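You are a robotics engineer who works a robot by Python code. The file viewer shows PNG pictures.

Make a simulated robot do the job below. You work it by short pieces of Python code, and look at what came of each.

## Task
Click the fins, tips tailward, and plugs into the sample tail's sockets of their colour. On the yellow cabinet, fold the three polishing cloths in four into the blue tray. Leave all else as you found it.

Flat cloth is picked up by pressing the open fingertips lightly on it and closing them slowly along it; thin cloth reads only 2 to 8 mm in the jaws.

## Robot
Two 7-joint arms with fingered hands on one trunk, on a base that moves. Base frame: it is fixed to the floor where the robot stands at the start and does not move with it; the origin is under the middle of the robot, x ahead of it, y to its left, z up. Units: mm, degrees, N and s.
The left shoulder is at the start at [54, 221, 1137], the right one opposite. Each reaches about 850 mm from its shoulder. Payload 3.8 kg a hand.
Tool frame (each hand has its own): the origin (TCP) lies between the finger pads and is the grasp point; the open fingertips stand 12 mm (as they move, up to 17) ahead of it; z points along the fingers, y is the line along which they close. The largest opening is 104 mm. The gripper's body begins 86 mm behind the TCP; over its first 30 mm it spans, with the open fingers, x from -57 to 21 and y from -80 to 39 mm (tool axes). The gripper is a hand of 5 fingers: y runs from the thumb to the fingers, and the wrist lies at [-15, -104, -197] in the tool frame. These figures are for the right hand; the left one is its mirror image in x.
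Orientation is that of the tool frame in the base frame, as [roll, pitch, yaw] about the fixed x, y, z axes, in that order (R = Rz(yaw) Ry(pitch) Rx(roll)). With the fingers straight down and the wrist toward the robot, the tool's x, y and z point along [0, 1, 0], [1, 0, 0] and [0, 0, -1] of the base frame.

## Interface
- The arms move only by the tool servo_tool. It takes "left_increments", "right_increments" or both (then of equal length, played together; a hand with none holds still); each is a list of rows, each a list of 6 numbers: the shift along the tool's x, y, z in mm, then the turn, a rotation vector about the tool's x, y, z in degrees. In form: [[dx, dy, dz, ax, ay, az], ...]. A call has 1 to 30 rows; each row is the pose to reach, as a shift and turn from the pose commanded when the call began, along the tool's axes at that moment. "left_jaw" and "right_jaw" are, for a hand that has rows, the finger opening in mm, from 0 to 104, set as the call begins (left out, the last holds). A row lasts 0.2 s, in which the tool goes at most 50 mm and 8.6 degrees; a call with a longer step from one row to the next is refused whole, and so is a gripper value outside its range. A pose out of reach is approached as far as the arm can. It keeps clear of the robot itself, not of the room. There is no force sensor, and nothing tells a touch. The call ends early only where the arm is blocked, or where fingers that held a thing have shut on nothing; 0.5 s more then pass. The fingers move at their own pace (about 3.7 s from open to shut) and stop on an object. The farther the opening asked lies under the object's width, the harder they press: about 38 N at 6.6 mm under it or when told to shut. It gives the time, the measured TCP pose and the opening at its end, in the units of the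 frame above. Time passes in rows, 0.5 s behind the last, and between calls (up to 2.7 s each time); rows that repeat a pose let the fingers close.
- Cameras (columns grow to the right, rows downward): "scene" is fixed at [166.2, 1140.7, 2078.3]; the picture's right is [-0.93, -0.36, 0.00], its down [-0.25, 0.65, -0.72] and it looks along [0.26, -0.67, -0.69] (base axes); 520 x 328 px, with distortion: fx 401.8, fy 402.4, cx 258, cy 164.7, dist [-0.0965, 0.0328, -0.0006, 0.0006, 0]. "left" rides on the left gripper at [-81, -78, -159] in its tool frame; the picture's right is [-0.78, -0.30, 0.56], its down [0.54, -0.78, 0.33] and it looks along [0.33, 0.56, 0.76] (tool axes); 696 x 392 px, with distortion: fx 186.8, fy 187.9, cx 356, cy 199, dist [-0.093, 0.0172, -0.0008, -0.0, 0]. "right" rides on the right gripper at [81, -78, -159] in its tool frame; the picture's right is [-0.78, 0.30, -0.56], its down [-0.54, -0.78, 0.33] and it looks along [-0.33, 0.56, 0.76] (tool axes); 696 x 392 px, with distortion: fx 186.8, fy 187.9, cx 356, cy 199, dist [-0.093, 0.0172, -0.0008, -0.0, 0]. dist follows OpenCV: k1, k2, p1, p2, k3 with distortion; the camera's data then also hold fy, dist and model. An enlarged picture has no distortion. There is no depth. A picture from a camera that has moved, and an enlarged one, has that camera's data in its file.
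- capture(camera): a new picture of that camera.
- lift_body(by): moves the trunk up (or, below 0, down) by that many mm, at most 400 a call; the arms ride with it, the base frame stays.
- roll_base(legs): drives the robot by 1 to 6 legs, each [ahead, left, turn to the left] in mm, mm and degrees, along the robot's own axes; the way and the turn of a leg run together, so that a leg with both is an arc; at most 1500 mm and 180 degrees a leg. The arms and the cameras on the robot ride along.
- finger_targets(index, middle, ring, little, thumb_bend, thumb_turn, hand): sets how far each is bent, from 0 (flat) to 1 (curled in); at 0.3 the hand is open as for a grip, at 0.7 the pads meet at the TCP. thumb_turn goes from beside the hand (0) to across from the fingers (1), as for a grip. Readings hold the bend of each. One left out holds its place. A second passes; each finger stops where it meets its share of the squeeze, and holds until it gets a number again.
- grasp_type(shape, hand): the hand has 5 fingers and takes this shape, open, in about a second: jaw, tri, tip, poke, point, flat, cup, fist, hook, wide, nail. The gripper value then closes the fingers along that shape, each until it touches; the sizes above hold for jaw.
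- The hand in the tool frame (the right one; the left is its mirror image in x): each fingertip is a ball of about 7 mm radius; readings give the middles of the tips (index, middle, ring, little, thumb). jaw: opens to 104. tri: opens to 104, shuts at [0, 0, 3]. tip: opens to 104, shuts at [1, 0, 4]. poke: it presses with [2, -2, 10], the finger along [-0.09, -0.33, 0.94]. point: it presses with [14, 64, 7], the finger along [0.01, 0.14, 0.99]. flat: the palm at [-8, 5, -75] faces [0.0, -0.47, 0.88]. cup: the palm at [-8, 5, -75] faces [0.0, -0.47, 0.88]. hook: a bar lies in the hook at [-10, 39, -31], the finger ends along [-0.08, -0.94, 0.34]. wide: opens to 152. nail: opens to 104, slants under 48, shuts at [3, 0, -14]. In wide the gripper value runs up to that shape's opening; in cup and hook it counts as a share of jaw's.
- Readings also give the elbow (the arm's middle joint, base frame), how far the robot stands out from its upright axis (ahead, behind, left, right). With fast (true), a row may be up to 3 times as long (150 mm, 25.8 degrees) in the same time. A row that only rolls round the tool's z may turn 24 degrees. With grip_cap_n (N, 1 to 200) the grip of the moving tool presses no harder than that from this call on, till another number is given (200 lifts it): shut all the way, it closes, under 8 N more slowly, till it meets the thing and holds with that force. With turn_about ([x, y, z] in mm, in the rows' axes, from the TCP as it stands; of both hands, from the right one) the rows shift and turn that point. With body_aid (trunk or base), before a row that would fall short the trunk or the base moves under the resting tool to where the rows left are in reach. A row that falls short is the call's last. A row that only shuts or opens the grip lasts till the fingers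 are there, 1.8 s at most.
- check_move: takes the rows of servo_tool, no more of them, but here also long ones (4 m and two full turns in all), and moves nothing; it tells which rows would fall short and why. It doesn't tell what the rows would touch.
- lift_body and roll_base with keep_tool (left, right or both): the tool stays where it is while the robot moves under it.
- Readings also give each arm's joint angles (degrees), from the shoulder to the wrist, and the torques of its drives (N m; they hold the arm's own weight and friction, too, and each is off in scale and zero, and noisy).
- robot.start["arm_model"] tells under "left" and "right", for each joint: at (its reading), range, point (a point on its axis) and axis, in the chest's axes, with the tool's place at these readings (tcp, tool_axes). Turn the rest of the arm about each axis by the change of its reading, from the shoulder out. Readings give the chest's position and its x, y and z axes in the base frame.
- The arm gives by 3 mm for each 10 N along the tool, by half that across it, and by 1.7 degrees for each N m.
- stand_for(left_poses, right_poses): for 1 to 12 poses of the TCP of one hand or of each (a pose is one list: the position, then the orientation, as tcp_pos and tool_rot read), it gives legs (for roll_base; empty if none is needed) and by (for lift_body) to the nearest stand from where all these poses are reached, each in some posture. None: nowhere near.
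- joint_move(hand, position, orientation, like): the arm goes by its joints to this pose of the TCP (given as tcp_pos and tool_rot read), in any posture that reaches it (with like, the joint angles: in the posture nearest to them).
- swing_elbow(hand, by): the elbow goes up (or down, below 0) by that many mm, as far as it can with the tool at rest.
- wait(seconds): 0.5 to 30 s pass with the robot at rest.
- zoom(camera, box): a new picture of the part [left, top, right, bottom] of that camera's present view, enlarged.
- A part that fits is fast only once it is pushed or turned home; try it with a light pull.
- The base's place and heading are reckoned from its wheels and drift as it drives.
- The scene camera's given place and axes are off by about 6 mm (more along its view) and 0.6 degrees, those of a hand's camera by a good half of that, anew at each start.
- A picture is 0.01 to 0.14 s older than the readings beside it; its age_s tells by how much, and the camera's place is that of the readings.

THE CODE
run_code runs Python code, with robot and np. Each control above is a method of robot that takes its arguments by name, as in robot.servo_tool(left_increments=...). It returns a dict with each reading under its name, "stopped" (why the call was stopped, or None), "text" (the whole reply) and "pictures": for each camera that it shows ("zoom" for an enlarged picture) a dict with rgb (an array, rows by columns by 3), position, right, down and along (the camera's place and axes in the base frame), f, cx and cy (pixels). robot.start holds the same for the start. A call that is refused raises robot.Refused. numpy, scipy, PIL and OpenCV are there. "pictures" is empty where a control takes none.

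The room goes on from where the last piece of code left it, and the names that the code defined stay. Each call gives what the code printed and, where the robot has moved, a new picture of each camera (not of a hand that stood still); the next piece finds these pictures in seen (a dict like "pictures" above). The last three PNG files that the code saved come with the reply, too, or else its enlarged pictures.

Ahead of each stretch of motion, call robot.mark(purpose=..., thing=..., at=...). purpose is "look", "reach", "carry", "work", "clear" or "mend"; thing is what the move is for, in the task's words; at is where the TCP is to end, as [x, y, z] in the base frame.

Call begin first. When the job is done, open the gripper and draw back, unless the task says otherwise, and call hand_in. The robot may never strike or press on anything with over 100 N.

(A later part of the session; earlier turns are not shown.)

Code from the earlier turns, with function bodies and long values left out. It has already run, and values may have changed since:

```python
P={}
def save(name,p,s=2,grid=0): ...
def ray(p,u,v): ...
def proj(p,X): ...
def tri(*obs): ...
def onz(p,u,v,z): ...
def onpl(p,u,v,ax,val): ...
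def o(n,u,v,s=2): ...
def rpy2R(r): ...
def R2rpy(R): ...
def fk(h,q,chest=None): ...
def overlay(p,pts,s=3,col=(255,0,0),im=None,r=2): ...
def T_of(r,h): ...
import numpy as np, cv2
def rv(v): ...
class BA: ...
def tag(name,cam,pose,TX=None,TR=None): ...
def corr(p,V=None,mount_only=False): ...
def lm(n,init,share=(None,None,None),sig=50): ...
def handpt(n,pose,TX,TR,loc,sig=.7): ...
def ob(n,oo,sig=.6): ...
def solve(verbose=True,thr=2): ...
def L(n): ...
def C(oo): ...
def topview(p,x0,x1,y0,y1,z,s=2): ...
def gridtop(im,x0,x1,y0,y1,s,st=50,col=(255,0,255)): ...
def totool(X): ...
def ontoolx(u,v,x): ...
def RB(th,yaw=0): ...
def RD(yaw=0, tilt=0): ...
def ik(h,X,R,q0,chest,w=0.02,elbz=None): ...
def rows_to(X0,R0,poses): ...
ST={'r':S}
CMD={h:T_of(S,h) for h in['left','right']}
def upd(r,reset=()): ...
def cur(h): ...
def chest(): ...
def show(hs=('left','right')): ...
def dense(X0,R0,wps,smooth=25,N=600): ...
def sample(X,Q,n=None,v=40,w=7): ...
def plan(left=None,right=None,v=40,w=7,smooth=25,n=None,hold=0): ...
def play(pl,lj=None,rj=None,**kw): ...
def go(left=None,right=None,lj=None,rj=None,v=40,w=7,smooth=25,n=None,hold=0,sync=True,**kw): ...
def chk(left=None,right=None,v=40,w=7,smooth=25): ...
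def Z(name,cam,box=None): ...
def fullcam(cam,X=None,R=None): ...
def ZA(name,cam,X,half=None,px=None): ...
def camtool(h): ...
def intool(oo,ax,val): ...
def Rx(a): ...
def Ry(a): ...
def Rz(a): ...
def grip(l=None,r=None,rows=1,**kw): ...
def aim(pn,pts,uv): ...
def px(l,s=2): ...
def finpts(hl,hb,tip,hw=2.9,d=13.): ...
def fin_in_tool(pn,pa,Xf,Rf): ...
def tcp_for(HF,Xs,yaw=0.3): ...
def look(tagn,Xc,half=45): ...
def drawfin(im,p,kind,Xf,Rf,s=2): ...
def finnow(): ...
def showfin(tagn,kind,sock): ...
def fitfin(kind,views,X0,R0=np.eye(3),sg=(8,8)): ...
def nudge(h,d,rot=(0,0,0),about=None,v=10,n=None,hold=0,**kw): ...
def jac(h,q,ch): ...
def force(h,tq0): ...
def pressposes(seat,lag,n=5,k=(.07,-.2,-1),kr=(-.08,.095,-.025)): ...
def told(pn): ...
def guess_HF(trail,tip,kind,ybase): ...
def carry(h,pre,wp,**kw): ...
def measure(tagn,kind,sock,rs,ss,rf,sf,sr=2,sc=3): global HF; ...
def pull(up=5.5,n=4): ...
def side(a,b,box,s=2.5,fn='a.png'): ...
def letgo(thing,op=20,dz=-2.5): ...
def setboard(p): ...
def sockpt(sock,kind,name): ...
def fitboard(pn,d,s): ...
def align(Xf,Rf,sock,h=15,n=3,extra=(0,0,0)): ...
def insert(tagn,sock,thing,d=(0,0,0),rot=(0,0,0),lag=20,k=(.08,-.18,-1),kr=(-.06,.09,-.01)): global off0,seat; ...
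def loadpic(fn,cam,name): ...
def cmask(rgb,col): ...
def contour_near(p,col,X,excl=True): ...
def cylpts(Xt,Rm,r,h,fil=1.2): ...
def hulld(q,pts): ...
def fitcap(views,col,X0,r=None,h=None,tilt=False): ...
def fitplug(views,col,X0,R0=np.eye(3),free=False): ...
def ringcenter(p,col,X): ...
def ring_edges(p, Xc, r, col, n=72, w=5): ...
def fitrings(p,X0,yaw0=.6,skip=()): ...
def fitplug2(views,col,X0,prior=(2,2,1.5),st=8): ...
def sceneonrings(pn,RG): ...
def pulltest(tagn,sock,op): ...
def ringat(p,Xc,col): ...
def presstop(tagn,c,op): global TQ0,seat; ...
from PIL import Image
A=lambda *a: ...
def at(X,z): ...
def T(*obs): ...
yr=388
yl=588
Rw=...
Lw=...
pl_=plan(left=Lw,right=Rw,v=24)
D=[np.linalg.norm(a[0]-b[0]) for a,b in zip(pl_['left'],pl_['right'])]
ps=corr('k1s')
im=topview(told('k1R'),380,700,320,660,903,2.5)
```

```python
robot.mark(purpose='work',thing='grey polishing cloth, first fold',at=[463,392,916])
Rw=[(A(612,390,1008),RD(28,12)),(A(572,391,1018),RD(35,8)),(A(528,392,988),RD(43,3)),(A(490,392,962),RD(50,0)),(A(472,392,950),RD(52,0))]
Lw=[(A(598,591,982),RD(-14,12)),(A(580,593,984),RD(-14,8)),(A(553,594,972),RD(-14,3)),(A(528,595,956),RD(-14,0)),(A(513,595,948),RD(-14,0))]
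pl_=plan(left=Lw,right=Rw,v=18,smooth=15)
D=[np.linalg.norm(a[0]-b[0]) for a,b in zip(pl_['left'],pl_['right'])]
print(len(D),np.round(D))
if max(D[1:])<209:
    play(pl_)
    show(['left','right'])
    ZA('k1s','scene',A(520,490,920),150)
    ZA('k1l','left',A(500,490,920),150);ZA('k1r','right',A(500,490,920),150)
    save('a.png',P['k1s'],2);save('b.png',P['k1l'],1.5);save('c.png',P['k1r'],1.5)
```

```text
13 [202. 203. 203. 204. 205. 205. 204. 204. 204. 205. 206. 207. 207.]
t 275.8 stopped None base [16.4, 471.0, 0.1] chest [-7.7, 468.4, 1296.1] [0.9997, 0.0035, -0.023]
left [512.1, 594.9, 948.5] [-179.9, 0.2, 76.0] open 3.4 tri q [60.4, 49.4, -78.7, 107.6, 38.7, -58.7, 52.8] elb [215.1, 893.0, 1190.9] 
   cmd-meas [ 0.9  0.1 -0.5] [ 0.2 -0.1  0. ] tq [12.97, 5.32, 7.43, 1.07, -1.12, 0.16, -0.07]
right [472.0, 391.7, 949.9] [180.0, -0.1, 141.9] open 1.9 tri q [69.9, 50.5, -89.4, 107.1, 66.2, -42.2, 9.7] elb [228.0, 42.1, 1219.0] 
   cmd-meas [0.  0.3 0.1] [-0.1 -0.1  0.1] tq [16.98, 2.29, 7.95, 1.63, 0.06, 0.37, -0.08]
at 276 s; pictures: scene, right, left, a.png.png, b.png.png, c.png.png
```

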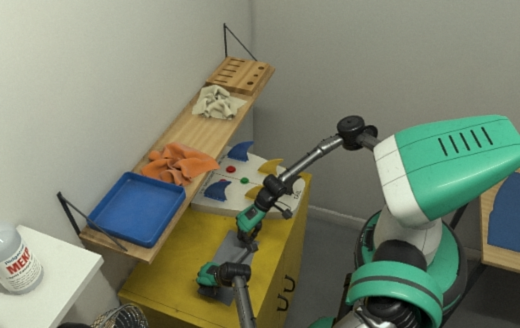

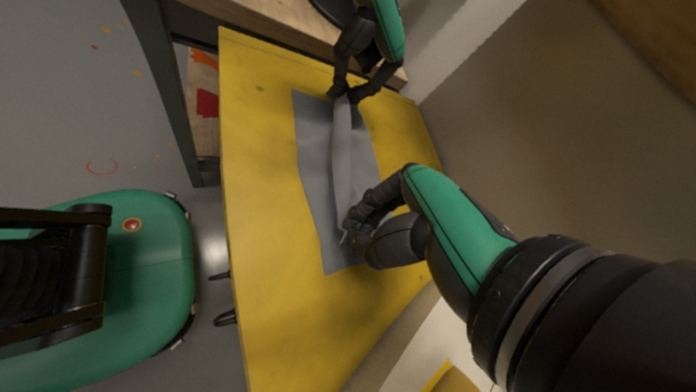

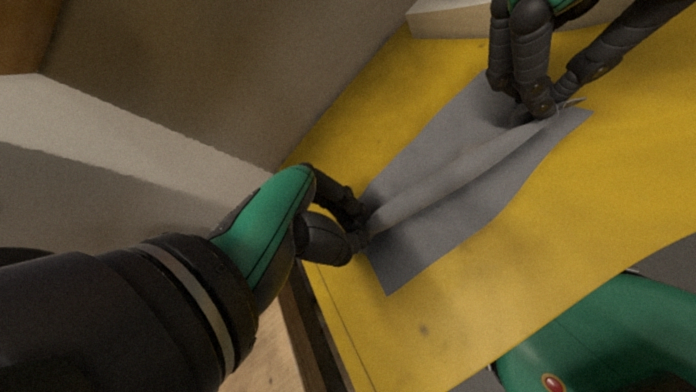

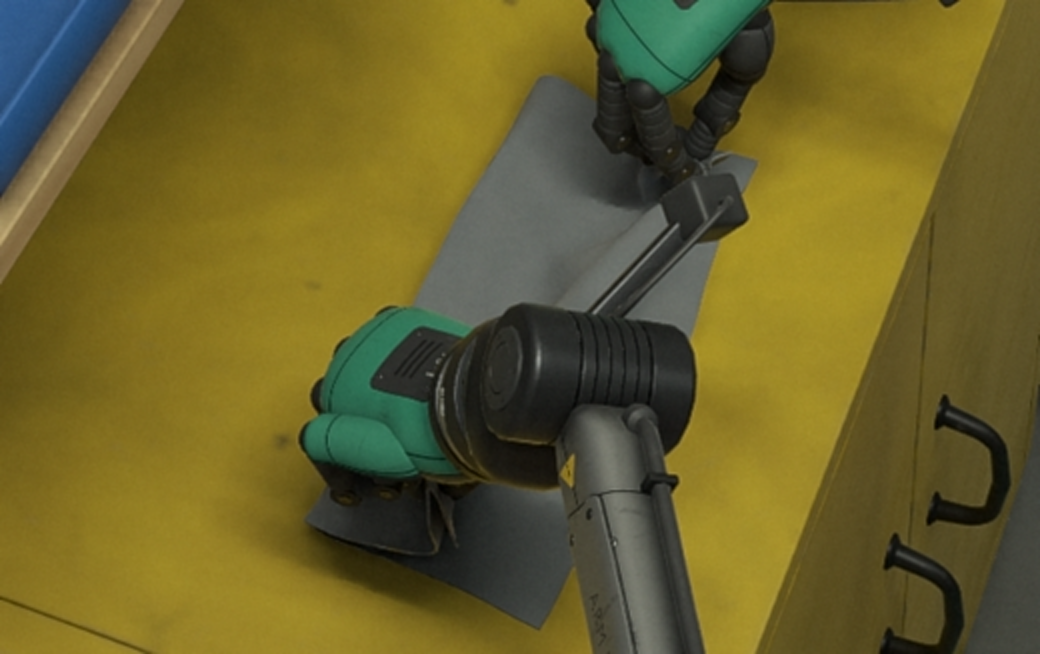

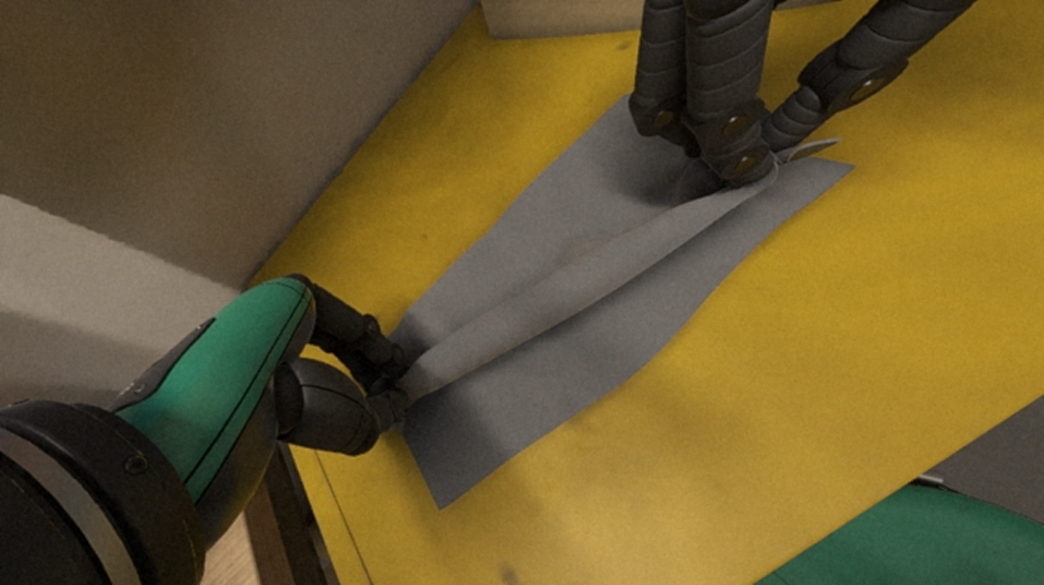

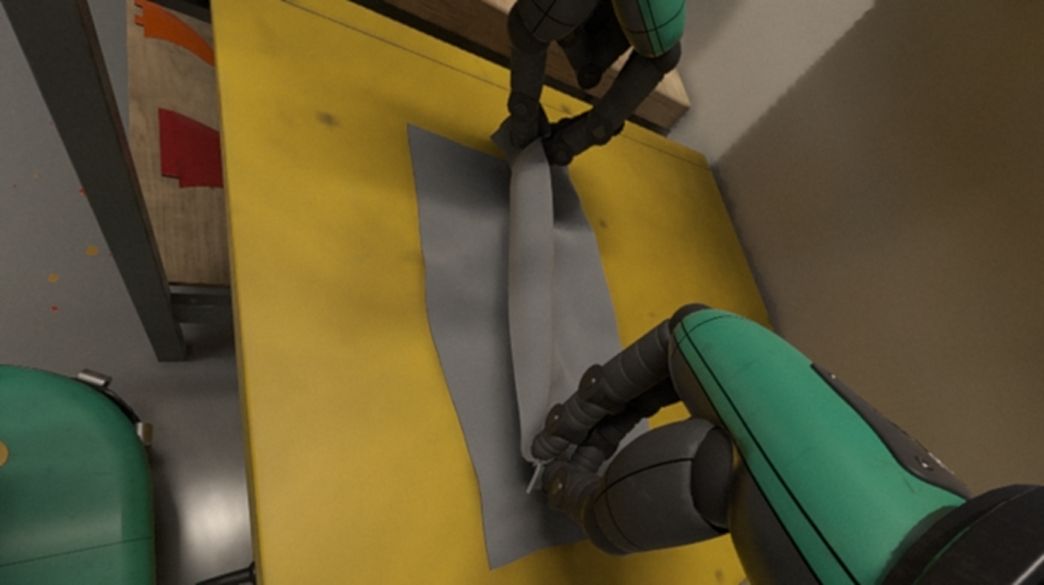

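```python
ps=corr('k1s');pl=told('k1l');pr=told('k1r')
print('scene: NR',onz(ps,*px((758,159),2),903).round(1),'NL',onz(ps,*px((540,630),2),903).round(1),'foldR',onz(ps,*px((541,77),2),908).round(1),'foldM',onz(ps,*px((440,250),2),908).round(1),'foldL',onz(ps,*px((305,518),2),908).round(1))
print('left: NR',onz(pl,*px((854,165),1.5),903).round(1),'NL',onz(pl,*px((440,510),1.5),903).round(1),'fold',[onz(pl,*px(uv,1.5),908).round(1) for uv in [(625,98),(500,222),(400,325)]])
print('right: NR',onz(pr,*px((491,569),1.5),903).round(1),'NL',onz(pr,*px((407,124),1.5),903).round(1),'fold',[onz(pr,*px(uv,1.5),908).round(1) for uv in [(572,175),(600,250),(619,340)]])
print('TL corner',T((pr,(491,137),1.5),(ps,(457,547),2)))
print('TR corner',T((pr,(528,492),1.5),(pl,(838,142),1.5)))
```

```text
scene: NR [451.3 356.1 903. ] NL [456.9 622.3 903. ] foldR [571.9 349.4 908. ] foldM [577.5 461.8 908. ] foldL [576.1 611.5 908. ]
left: NR [454.1 362.  903. ] NL [456.6 626.9 903. ] fold [array([573. , 354.5, 908. ]), array([576.1, 463.7, 908. ]), array([576.4, 570.6, 908. ])]
right: NR [452.9 355.3 903. ] NL [456.9 619.1 903. ] fold [array([581.1, 612. , 908. ]), array([586.6, 545.7, 908. ]), array([578. , 471.9, 908. ])]
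TL corner (array([502.4, 607.4, 922. ]), [0.6, 0.6])
TR corner (array([458.3, 385.3, 940.6]), [1.4, 1.4])
at 276 s; pictures: none, as the robot has not moved
```

```python
Rw=[(A(467,391,935),RD(55,0)),(A(468,391,918),RD(58,0))]
Lw=[(A(508,596,935),RD(-12,0)),(A(509,596,919),RD(-10,0))]
go(left=Lw,right=Rw,v=10,smooth=8)
robot.mark(purpose='clear',thing='grey polishing cloth',at=[490,380,960])
XLc,RLc=CMD['left'];XRc,RRc=CMD['right']
play({'left':[(XLc,RLc)]*3+[(XLc+A(0,0,2),RLc)]*2,'right':[(XRc,RRc)]*3+[(XRc+A(0,0,2),RRc)]*2},lj=46,rj=40)
go(left=[(XLc+A(0,0,25),RLc),(XLc+A(0,10,55),RLc)],right=[(XRc+A(0,0,25),RRc),(XRc+A(10,-10,55),RRc)],v=14)
show(['left','right'])
ZA('k1s','scene',A(520,490,910),150)
ZA('k1l','left',A(510,490,910),150);ZA('k1r','right',A(510,490,910),150)
save('a.png',P['k1s'],2);save('b.png',P['k1l'],1.5);save('c.png',P['k1r'],1.5)
```

```text
t 281.7 stopped None base [16.4, 471.0, 0.1] chest [-7.3, 468.7, 1295.2] [0.9997, 0.0035, -0.0234]
left [509.1, 605.9, 974.1] [180.0, -0.1, 80.3] open 46.6 tri q [62.2, 51.5, -77.3, 111.3, 39.3, -63.7, 56.5] elb [212.1, 901.1, 1200.7] 
   cmd-meas [-0.1  0.1 -0.1] [-0.1  0.  -0.3] tq [11.94, 2.39, 7.18, 1.8, -0.83, 0.47, 0.02]
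right [477.7, 381.0, 972.7] [179.7, -0.1, 148.1] open 41.1 tri q [73.4, 52.1, -89.1, 105.8, 78.4, -43.1, -4.4] elb [227.0, 36.0, 1231.9] 
   cmd-meas [0.3 0.  0.3] [-0.3  0.1 -0.1] tq [16.7, 0.93, 8.48, 1.87, 0.21, 0.73, 0.04]
at 282 s; pictures: scene, right, left, a.png.png, b.png.png, c.png.png
```

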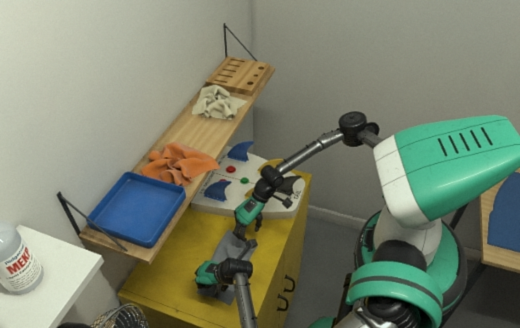

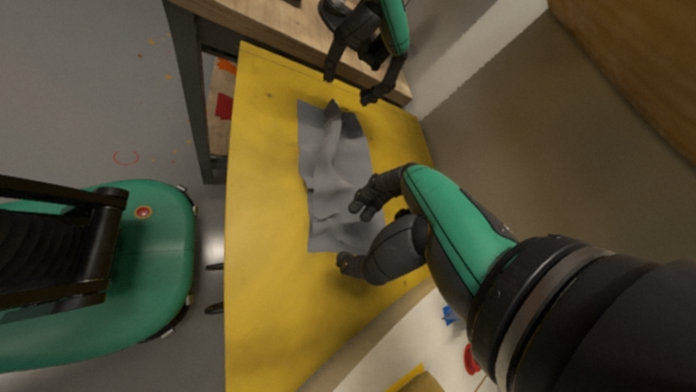

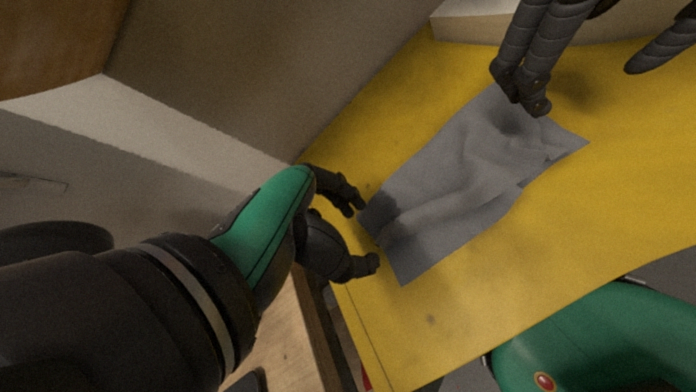

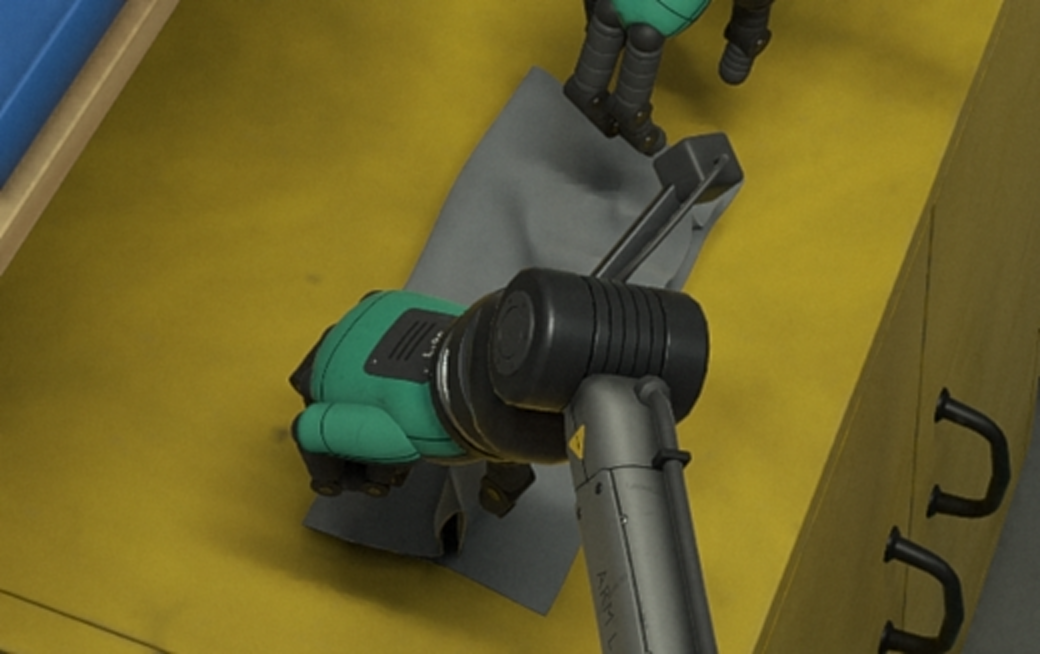

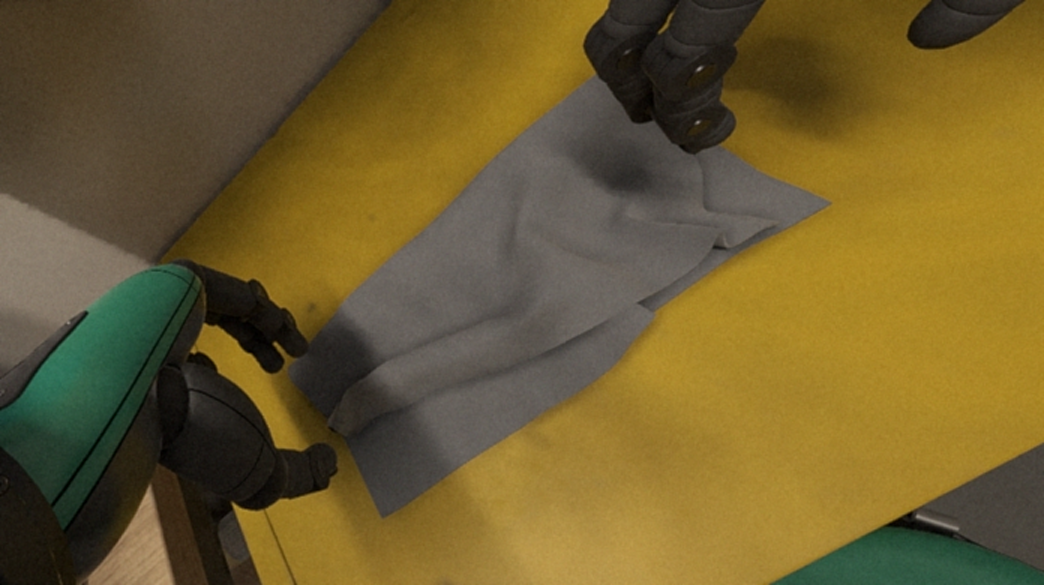

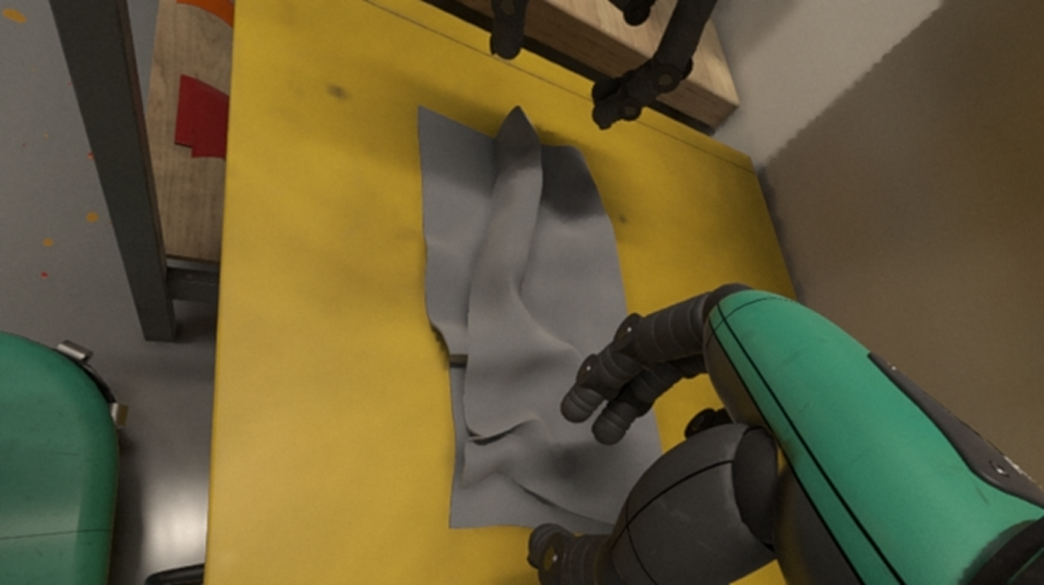

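```python
def tv(name,p,x0=420,x1=620,y0=330,y1=660,z=905,s=3):
    im=topview(p,x0,x1,y0,y1,z,s);Image.fromarray(gridtop(im,x0,x1,y0,y1,s,20)).save(name)
tv('a.png',told('k1l'));tv('b.png',told('k1r'))
ZA('k2s','scene',A(500,600,910),50);save('c.png',P['k2s'],2)
```

```text
at 282 s; pictures: a.png, b.png, c.png.png
```

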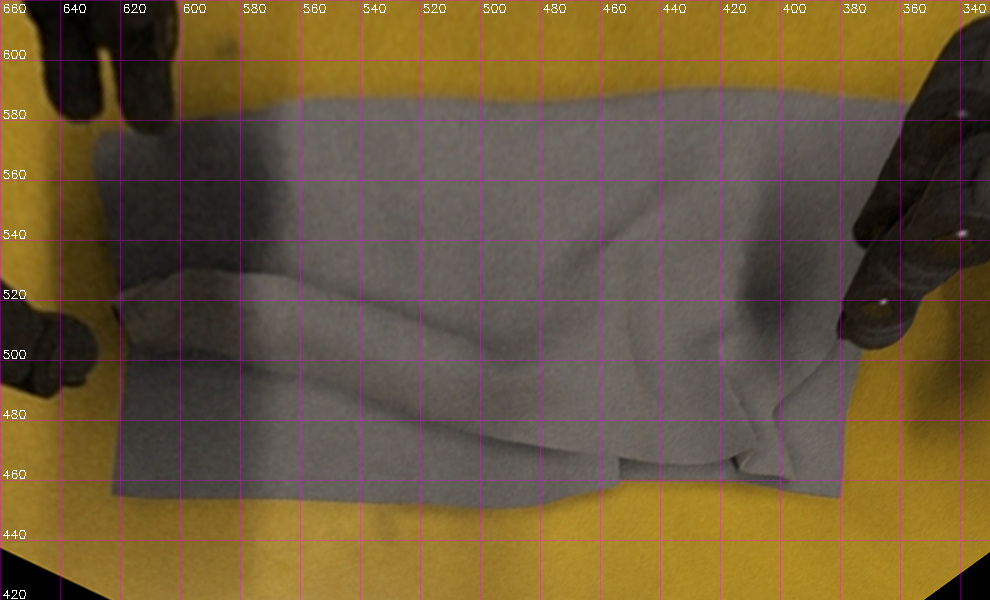

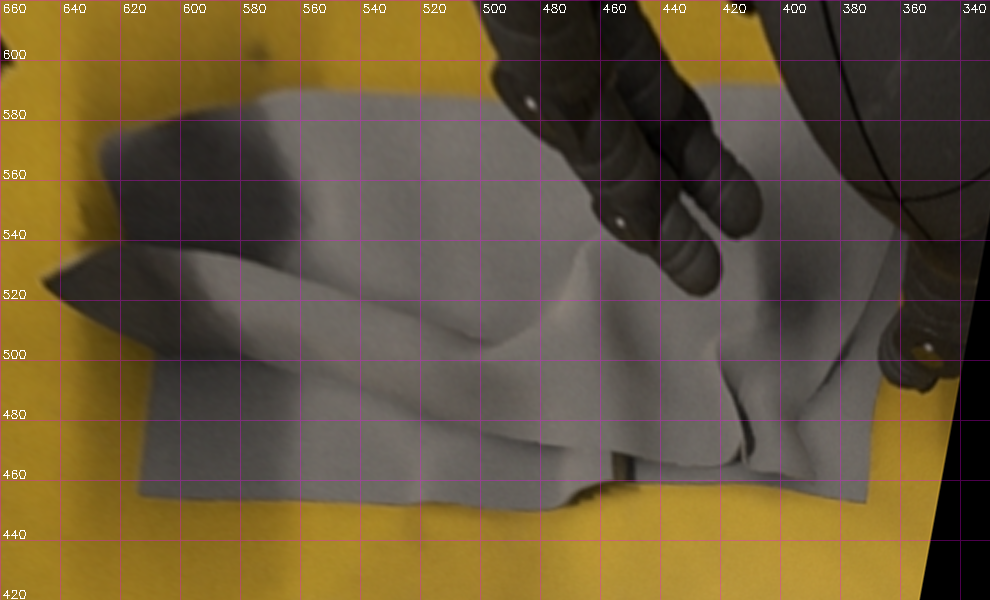

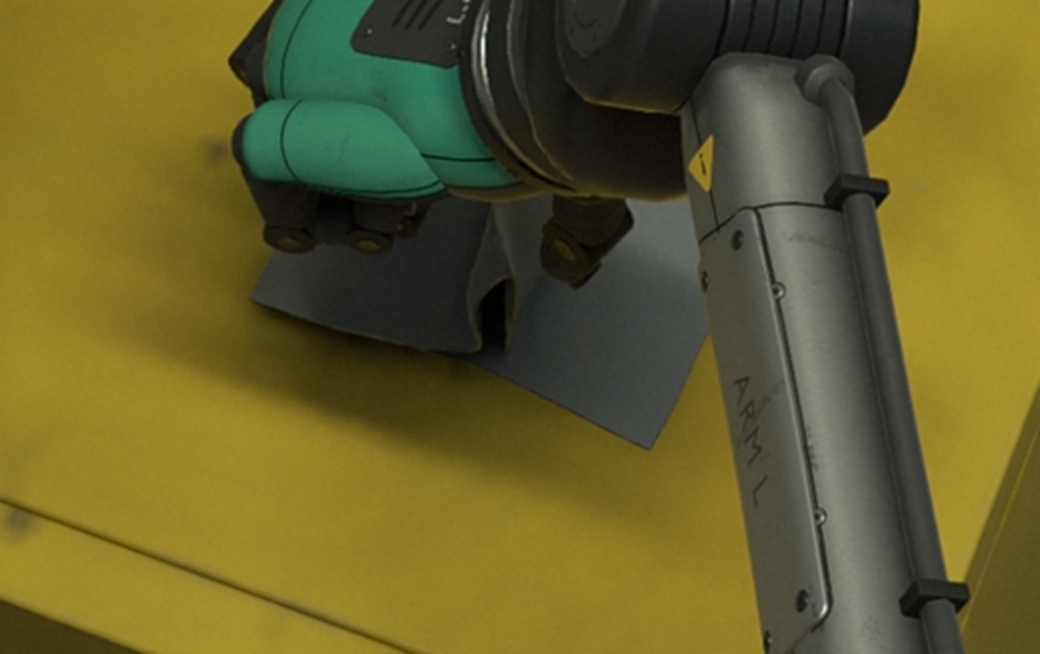

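```python
robot.mark(purpose='reach',thing='grey polishing cloth, centre line',at=[523,492,916])
Rl=RD(-90,1);XL=A(523,492,0)
Lw=[(A(520,550,985),RD(-50,0)),(at(XL,965),Rl),(at(XL,926),Rl)]
Rw=[(A(460,360,1020),RD(52,0)),(A(440,340,1060),RD(45,5)),(A(435,335,1070),RD(45,5))]
chk(left=Lw,right=Rw)
go(left=Lw,right=Rw,lj=49,v=25,w=8)
show(['left','right'])
tq0=np.array(ST['r']['left_joint torques'])
for z in [919,916,914,912.5,911]:
    play({'left':[(at(XL,z),Rl)]})
    f=force('left',tq0);print(z,cur('left')[0].round(1),np.round(f,1))
    if np.ravel(f)[2]>4.5: break
zp=z
ZA('k2l','left',at(XL,910),80);ZA('k2r','right',at(XL,910),100)
save('a.png',P['k2l'],1.5);save('b.png',P['k2r'],1.5)
```

```text
14 rows: every row is in reach
t 284.8 stopped None base [16.4, 471.0, 0.1] chest [-7.4, 468.6, 1295.5] [0.9997, 0.0035, -0.0233]
left [522.7, 491.2, 925.1] [179.0, -0.3, -0.2] open 47.9 tri q [64.5, 26.6, -77.2, 70.1, 99.7, -58.8, -59.5] elb [278.9, 795.9, 1176.9] 
   cmd-meas [0.3 0.8 0.9] [0.  0.3 0.2] tq [15.38, 0.05, 6.71, 2.41, 0.78, 0.44, 0.0]
right [435.7, 335.0, 1070.5] [175.5, 0.1, 135.1] open 41.1 tri q [78.0, 70.6, -82.4, 127.2, 73.1, -48.3, 15.5] elb [156.0, -17.9, 1270.0] 
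   cmd-meas [-0.7 -0.  -0.5] [ 0.4 -0.3 -0.1] tq [13.06, 1.1, 7.92, 0.89, 0.1, 0.72, 0.0]
919 [522.5 492.5 918.7] [ 0.   0.  -0.3 -0.1 -0.  -0. ]
916 [522.9 492.1 916.4] [ 0.4 -0.3  1.3 -0.1  0.  -0.1]
914 [523.  492.  916.2] [-1.8  0.2  5.1 -0.  -0.2  0.1]
at 286 s; pictures: scene, right, left, a.png.png, b.png.png
```

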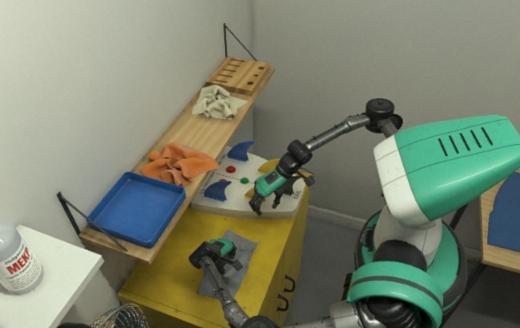

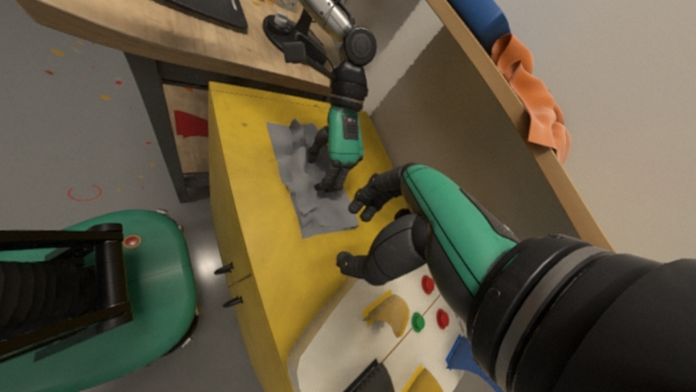

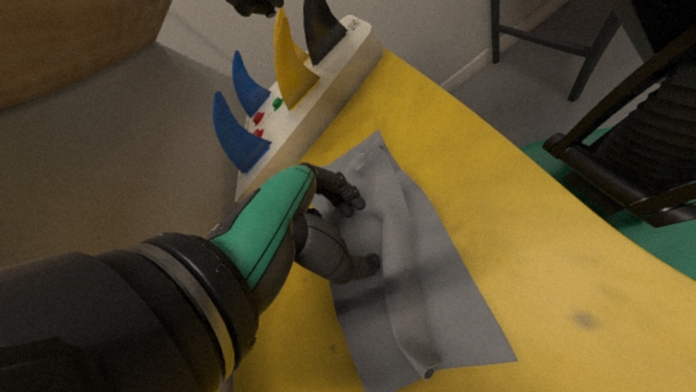

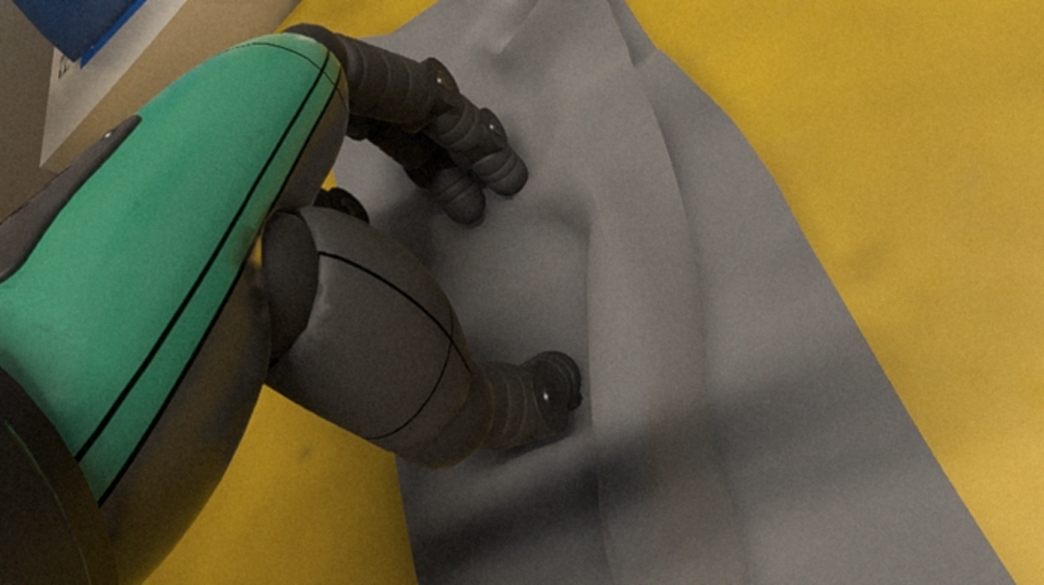

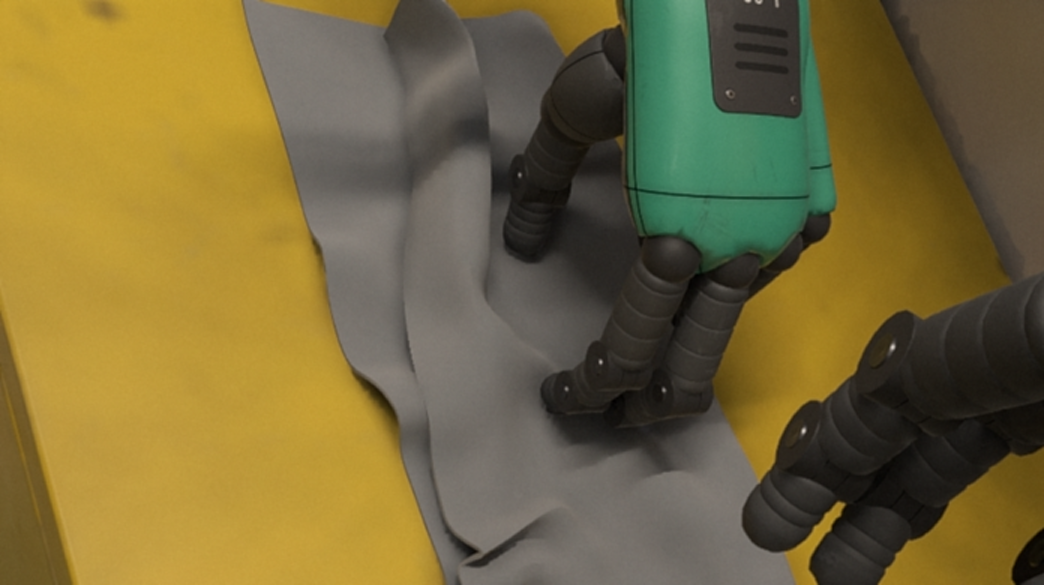

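```python
robot.mark(purpose='work',thing='grey polishing cloth, second fold',at=[523,492,1050])
play({'left':[(at(XL,zp),Rl)]*3},lj=14,grip_cap_n=18)
print(ST['r']['left_opening'])
ZA('k2r','right',at(XL,910),100);save('b.png',P['k2r'],1.5)
play({'left':[(at(XL,zp+0.5),Rl)]*2},lj=0)
print(ST['r']['left_opening'])
play({'left':[(at(XL,z),Rl) for z in (917,921,928,937,947)]})
print(ST['r']['left_opening'])
ZA('k2l','left',at(XL,925),90);ZA('k3r','right',at(XL,925),110)
save('a.png',P['k2l'],1.5);save('c.png',P['k3r'],1.5)
```

```text
8.0
1.9
0.0
at 291 s; pictures: scene, left, b.png.png, a.png.png, c.png.png
```

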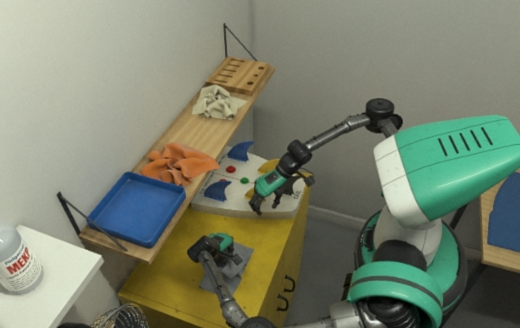

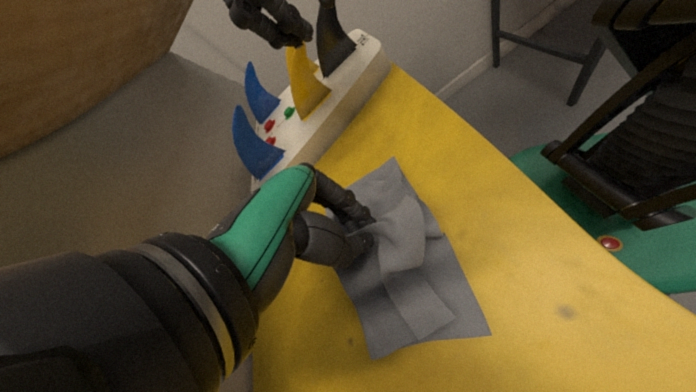

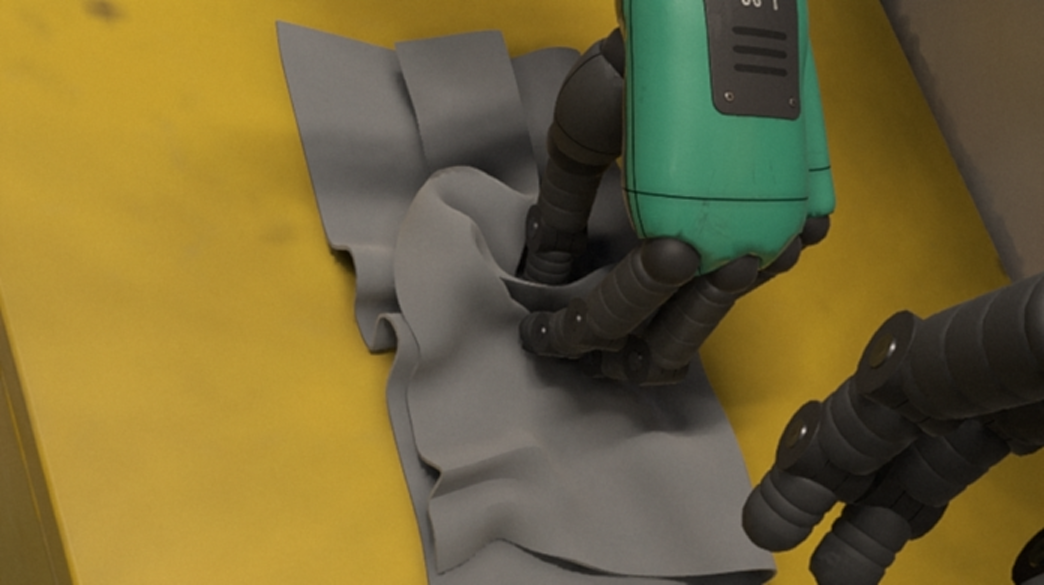

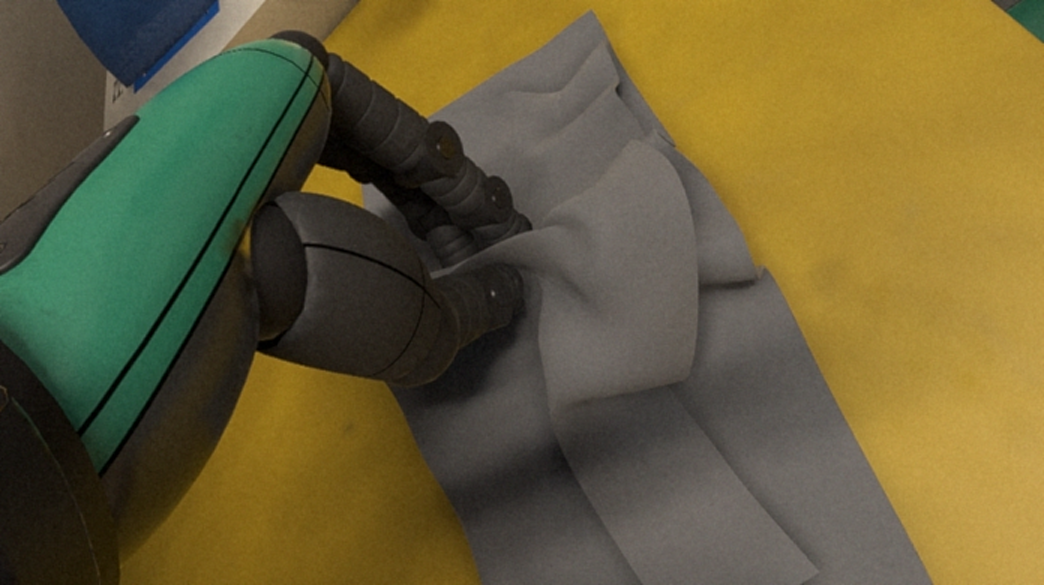

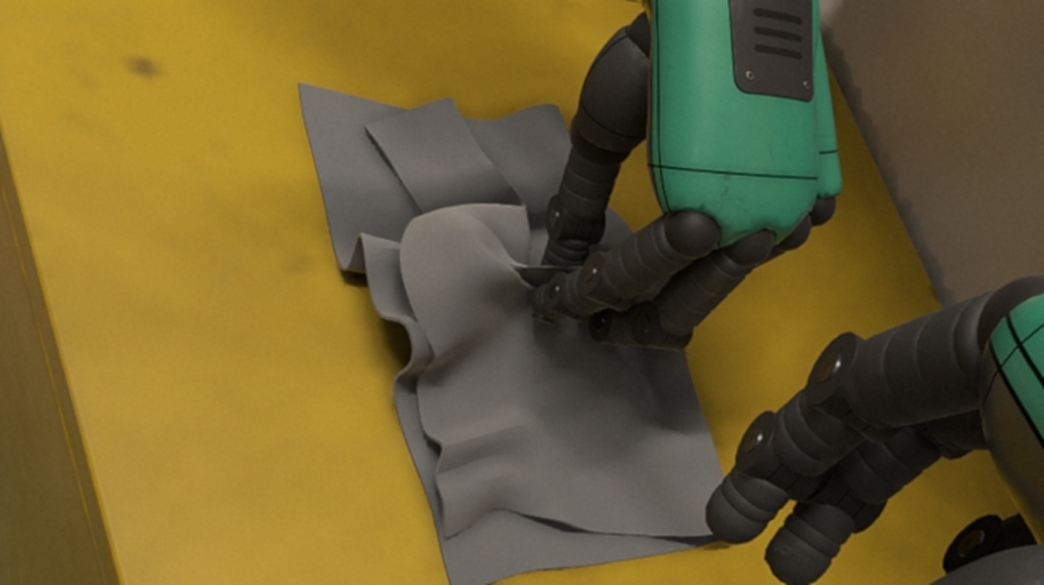

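```python
play({'left':[(at(XL,z),Rl) for z in (957,968,979,990)]})
print(ST['r']['left_opening'],ST['r']['left_fingertips'])
ZA('k2l','left',at(XL,945),110);ZA('k3r','right',at(XL,945),110);ZA('k3s','scene',at(XL,935),110)
save('a.png',P['k2l'],1.5);save('c.png',P['k3r'],1.5);save('b.png',P['k3s'],2)
```

```text
0.0 [[-10.3, 2.3, 4.3], [8.0, 6.0, 4.0], [24.6, -5.8, -65.9], [38.0, -6.4, -70.1], [-2.4, -10.3, 3.5]]
at 292 s; pictures: scene, left, a.png.png, c.png.png, b.png.png
```

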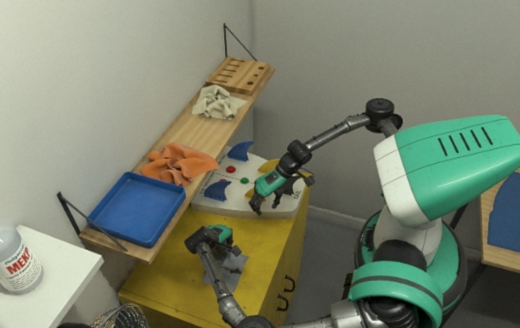

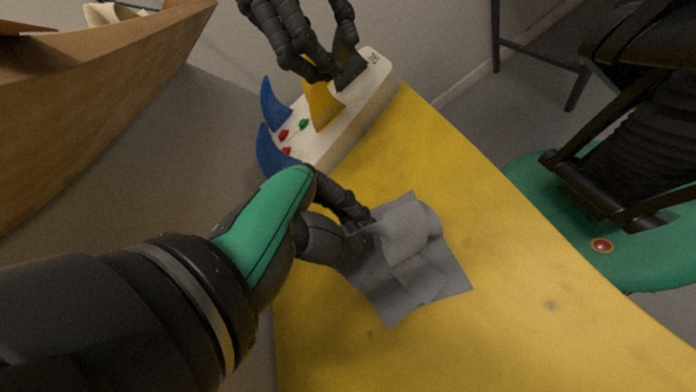

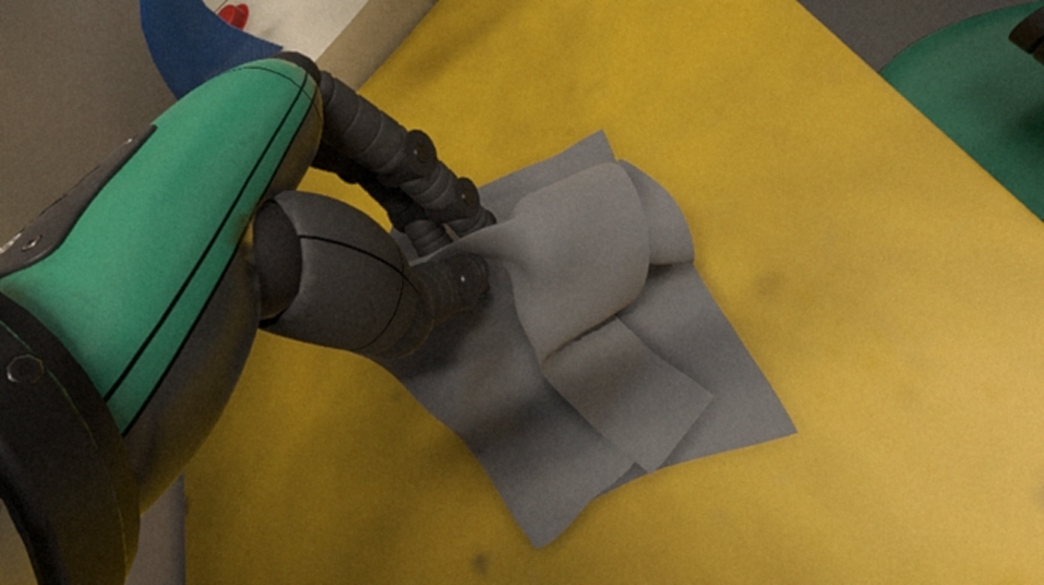

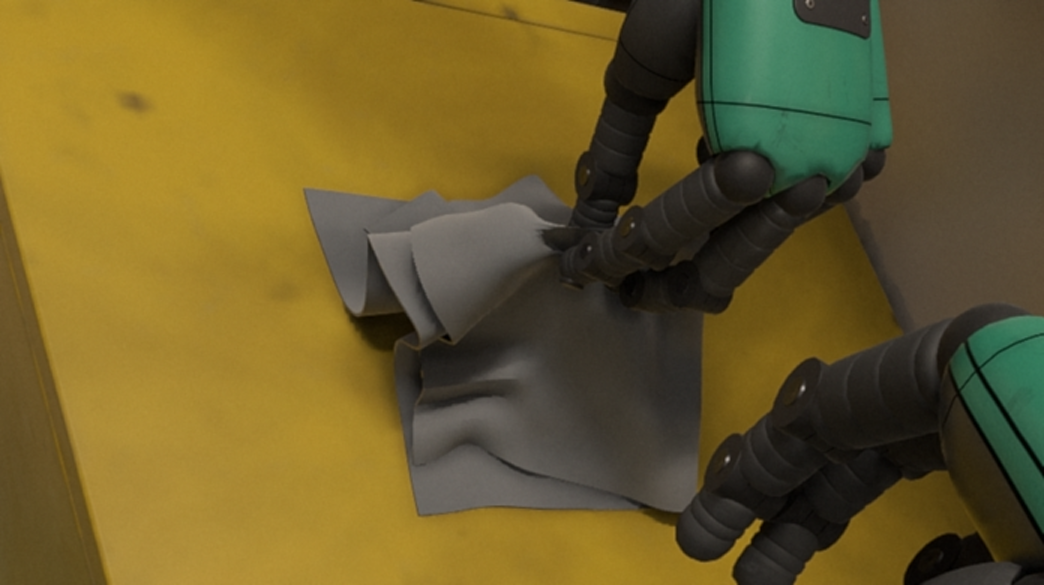

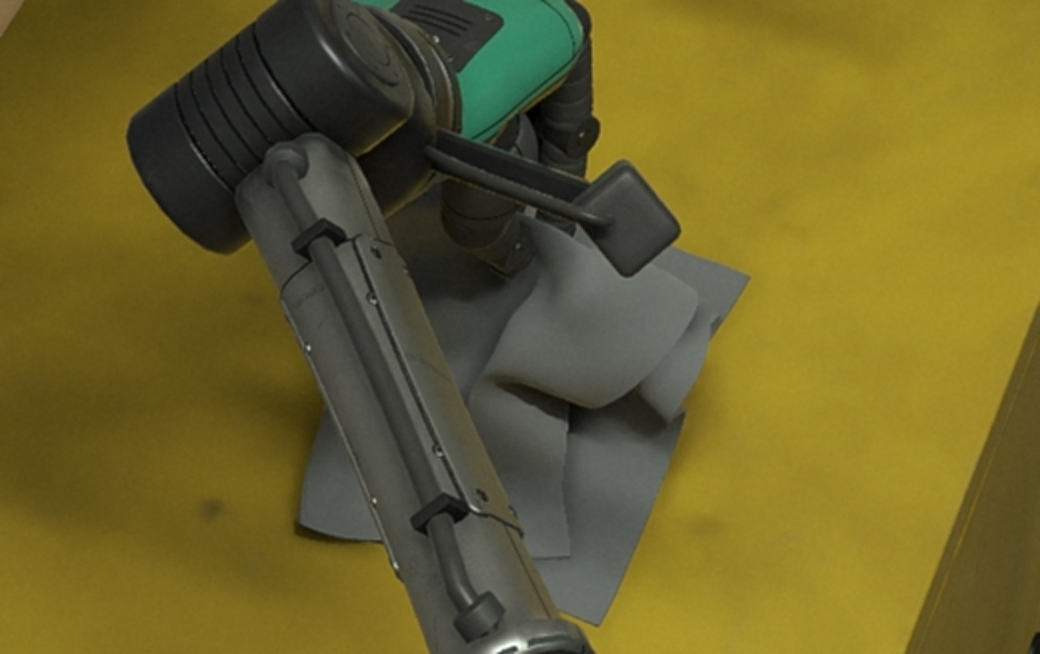

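```python
pl=told('k2l');pr=told('k3r');ps=corr('k3s')
print('lower crest',T((pl,(693,262),1.5),(pr,(367,234),1.5),(ps,(673,421),2)))
print('upper crest',T((pl,(622,162),1.5),(pr,(455,343),1.5)))
print('NL',onz(pl,*px((797,432),1.5),903).round(1),onz(pr,*px((304,189),1.5),903).round(1),onz(ps,*px((598,625),2),903).round(1))
print('NR',onz(pl,*px((603,130),1.5),903).round(1),onz(pr,*px((418,515),1.5),903).round(1),onz(ps,*px((751,277),2),903).round(1))
print('TL',T((pl,(713,395),1.5),(ps,(570,557),2)))
p=told('k2r')
print('after gather: NL',onz(p,*px((277,21),1.5),903).round(1),' foldR',onz(p,*px((773,572),1.5),906).round(1))
tv('a.png',pr,420,620,340,620,903,3);tv('b.png',pl,420,620,340,620,903,3)
```

```text
lower crest (array([457.7, 519.6, 948.4]), [2.5, 2.0, 1.5])
upper crest (array([466.3, 473.5, 953.4]), [8.6, 8.6])
NL [461.3 577.2 903. ] [463.8 570.9 903. ] [463.7 573.2 903. ]
NR [462.5 433.3 903. ] [465.6 427.  903. ] [464.  429.3 903. ]
TL (array([479.2, 558. , 912.5]), [0.5, 0.5])
after gather: NL [465.2 608.2 903. ]  foldR [580.5 373.  906. ]
at 292 s; pictures: a.png, b.png
```

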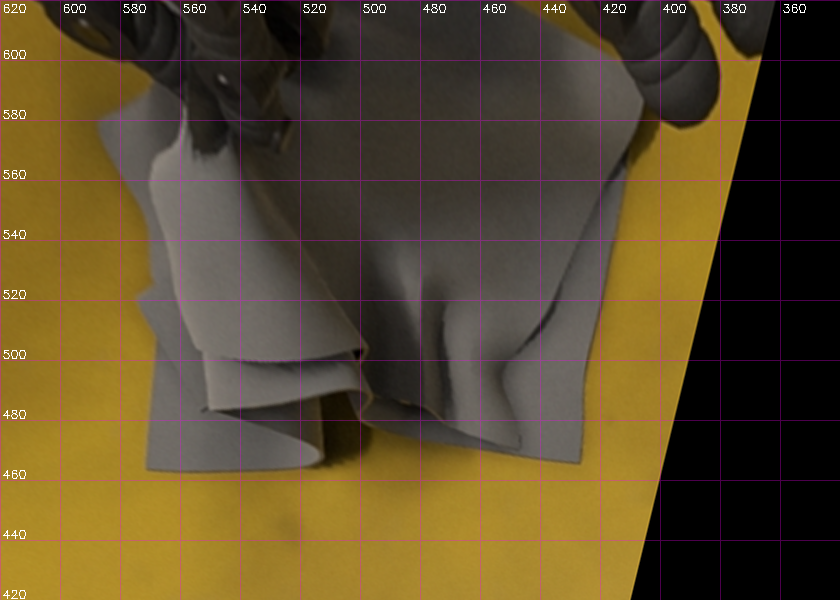

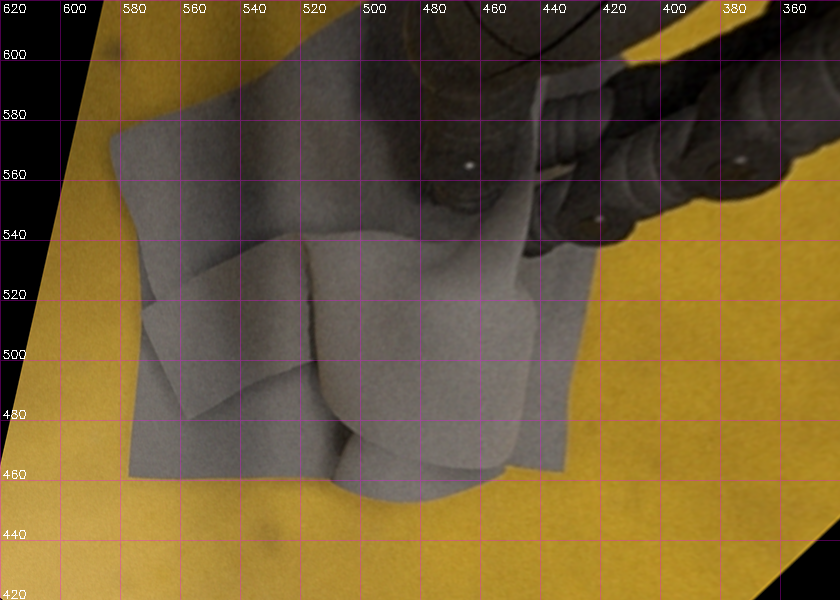

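```python
robot.mark(purpose='mend',thing='grey polishing cloth',at=[523,492,945])
play({'left':[(at(XL,z),Rl) for z in (978,965,954,946)]})
play({'left':[(at(XL,945),Rl)]*4},lj=60)
go(left=[(A(523,500,985),RD(-85,1)),(A(525,560,1010),RD(-40,0))],v=25,w=8)
show(['left'])
ZA('k2l','left',A(520,495,915),110);ZA('k3r','right',A(520,495,915),110)
save('a.png',P['k2l'],1.5);save('c.png',P['k3r'],1.5)
tv('b.png',told('k3r'),420,620,360,640,905,3)
```

```text
t 297.8 stopped None base [16.4, 471.0, 0.1] chest [-7.6, 468.4, 1296.4] [0.9997, 0.0035, -0.0228]
left [525.4, 560.7, 1009.7] [-180.0, 0.1, 50.2] open 60.2 tri q [72.0, 47.6, -80.8, 102.4, 65.8, -51.9, 17.8] elb [237.9, 887.1, 1228.1] 
   cmd-meas [-0.4 -0.7  0.3] [ 0.1 -0.1 -0.2] tq [13.14, 1.39, 8.01, 1.53, -0.35, 0.61, 0.08]
at 298 s; pictures: scene, left, a.png.png, c.png.png, b.png
```

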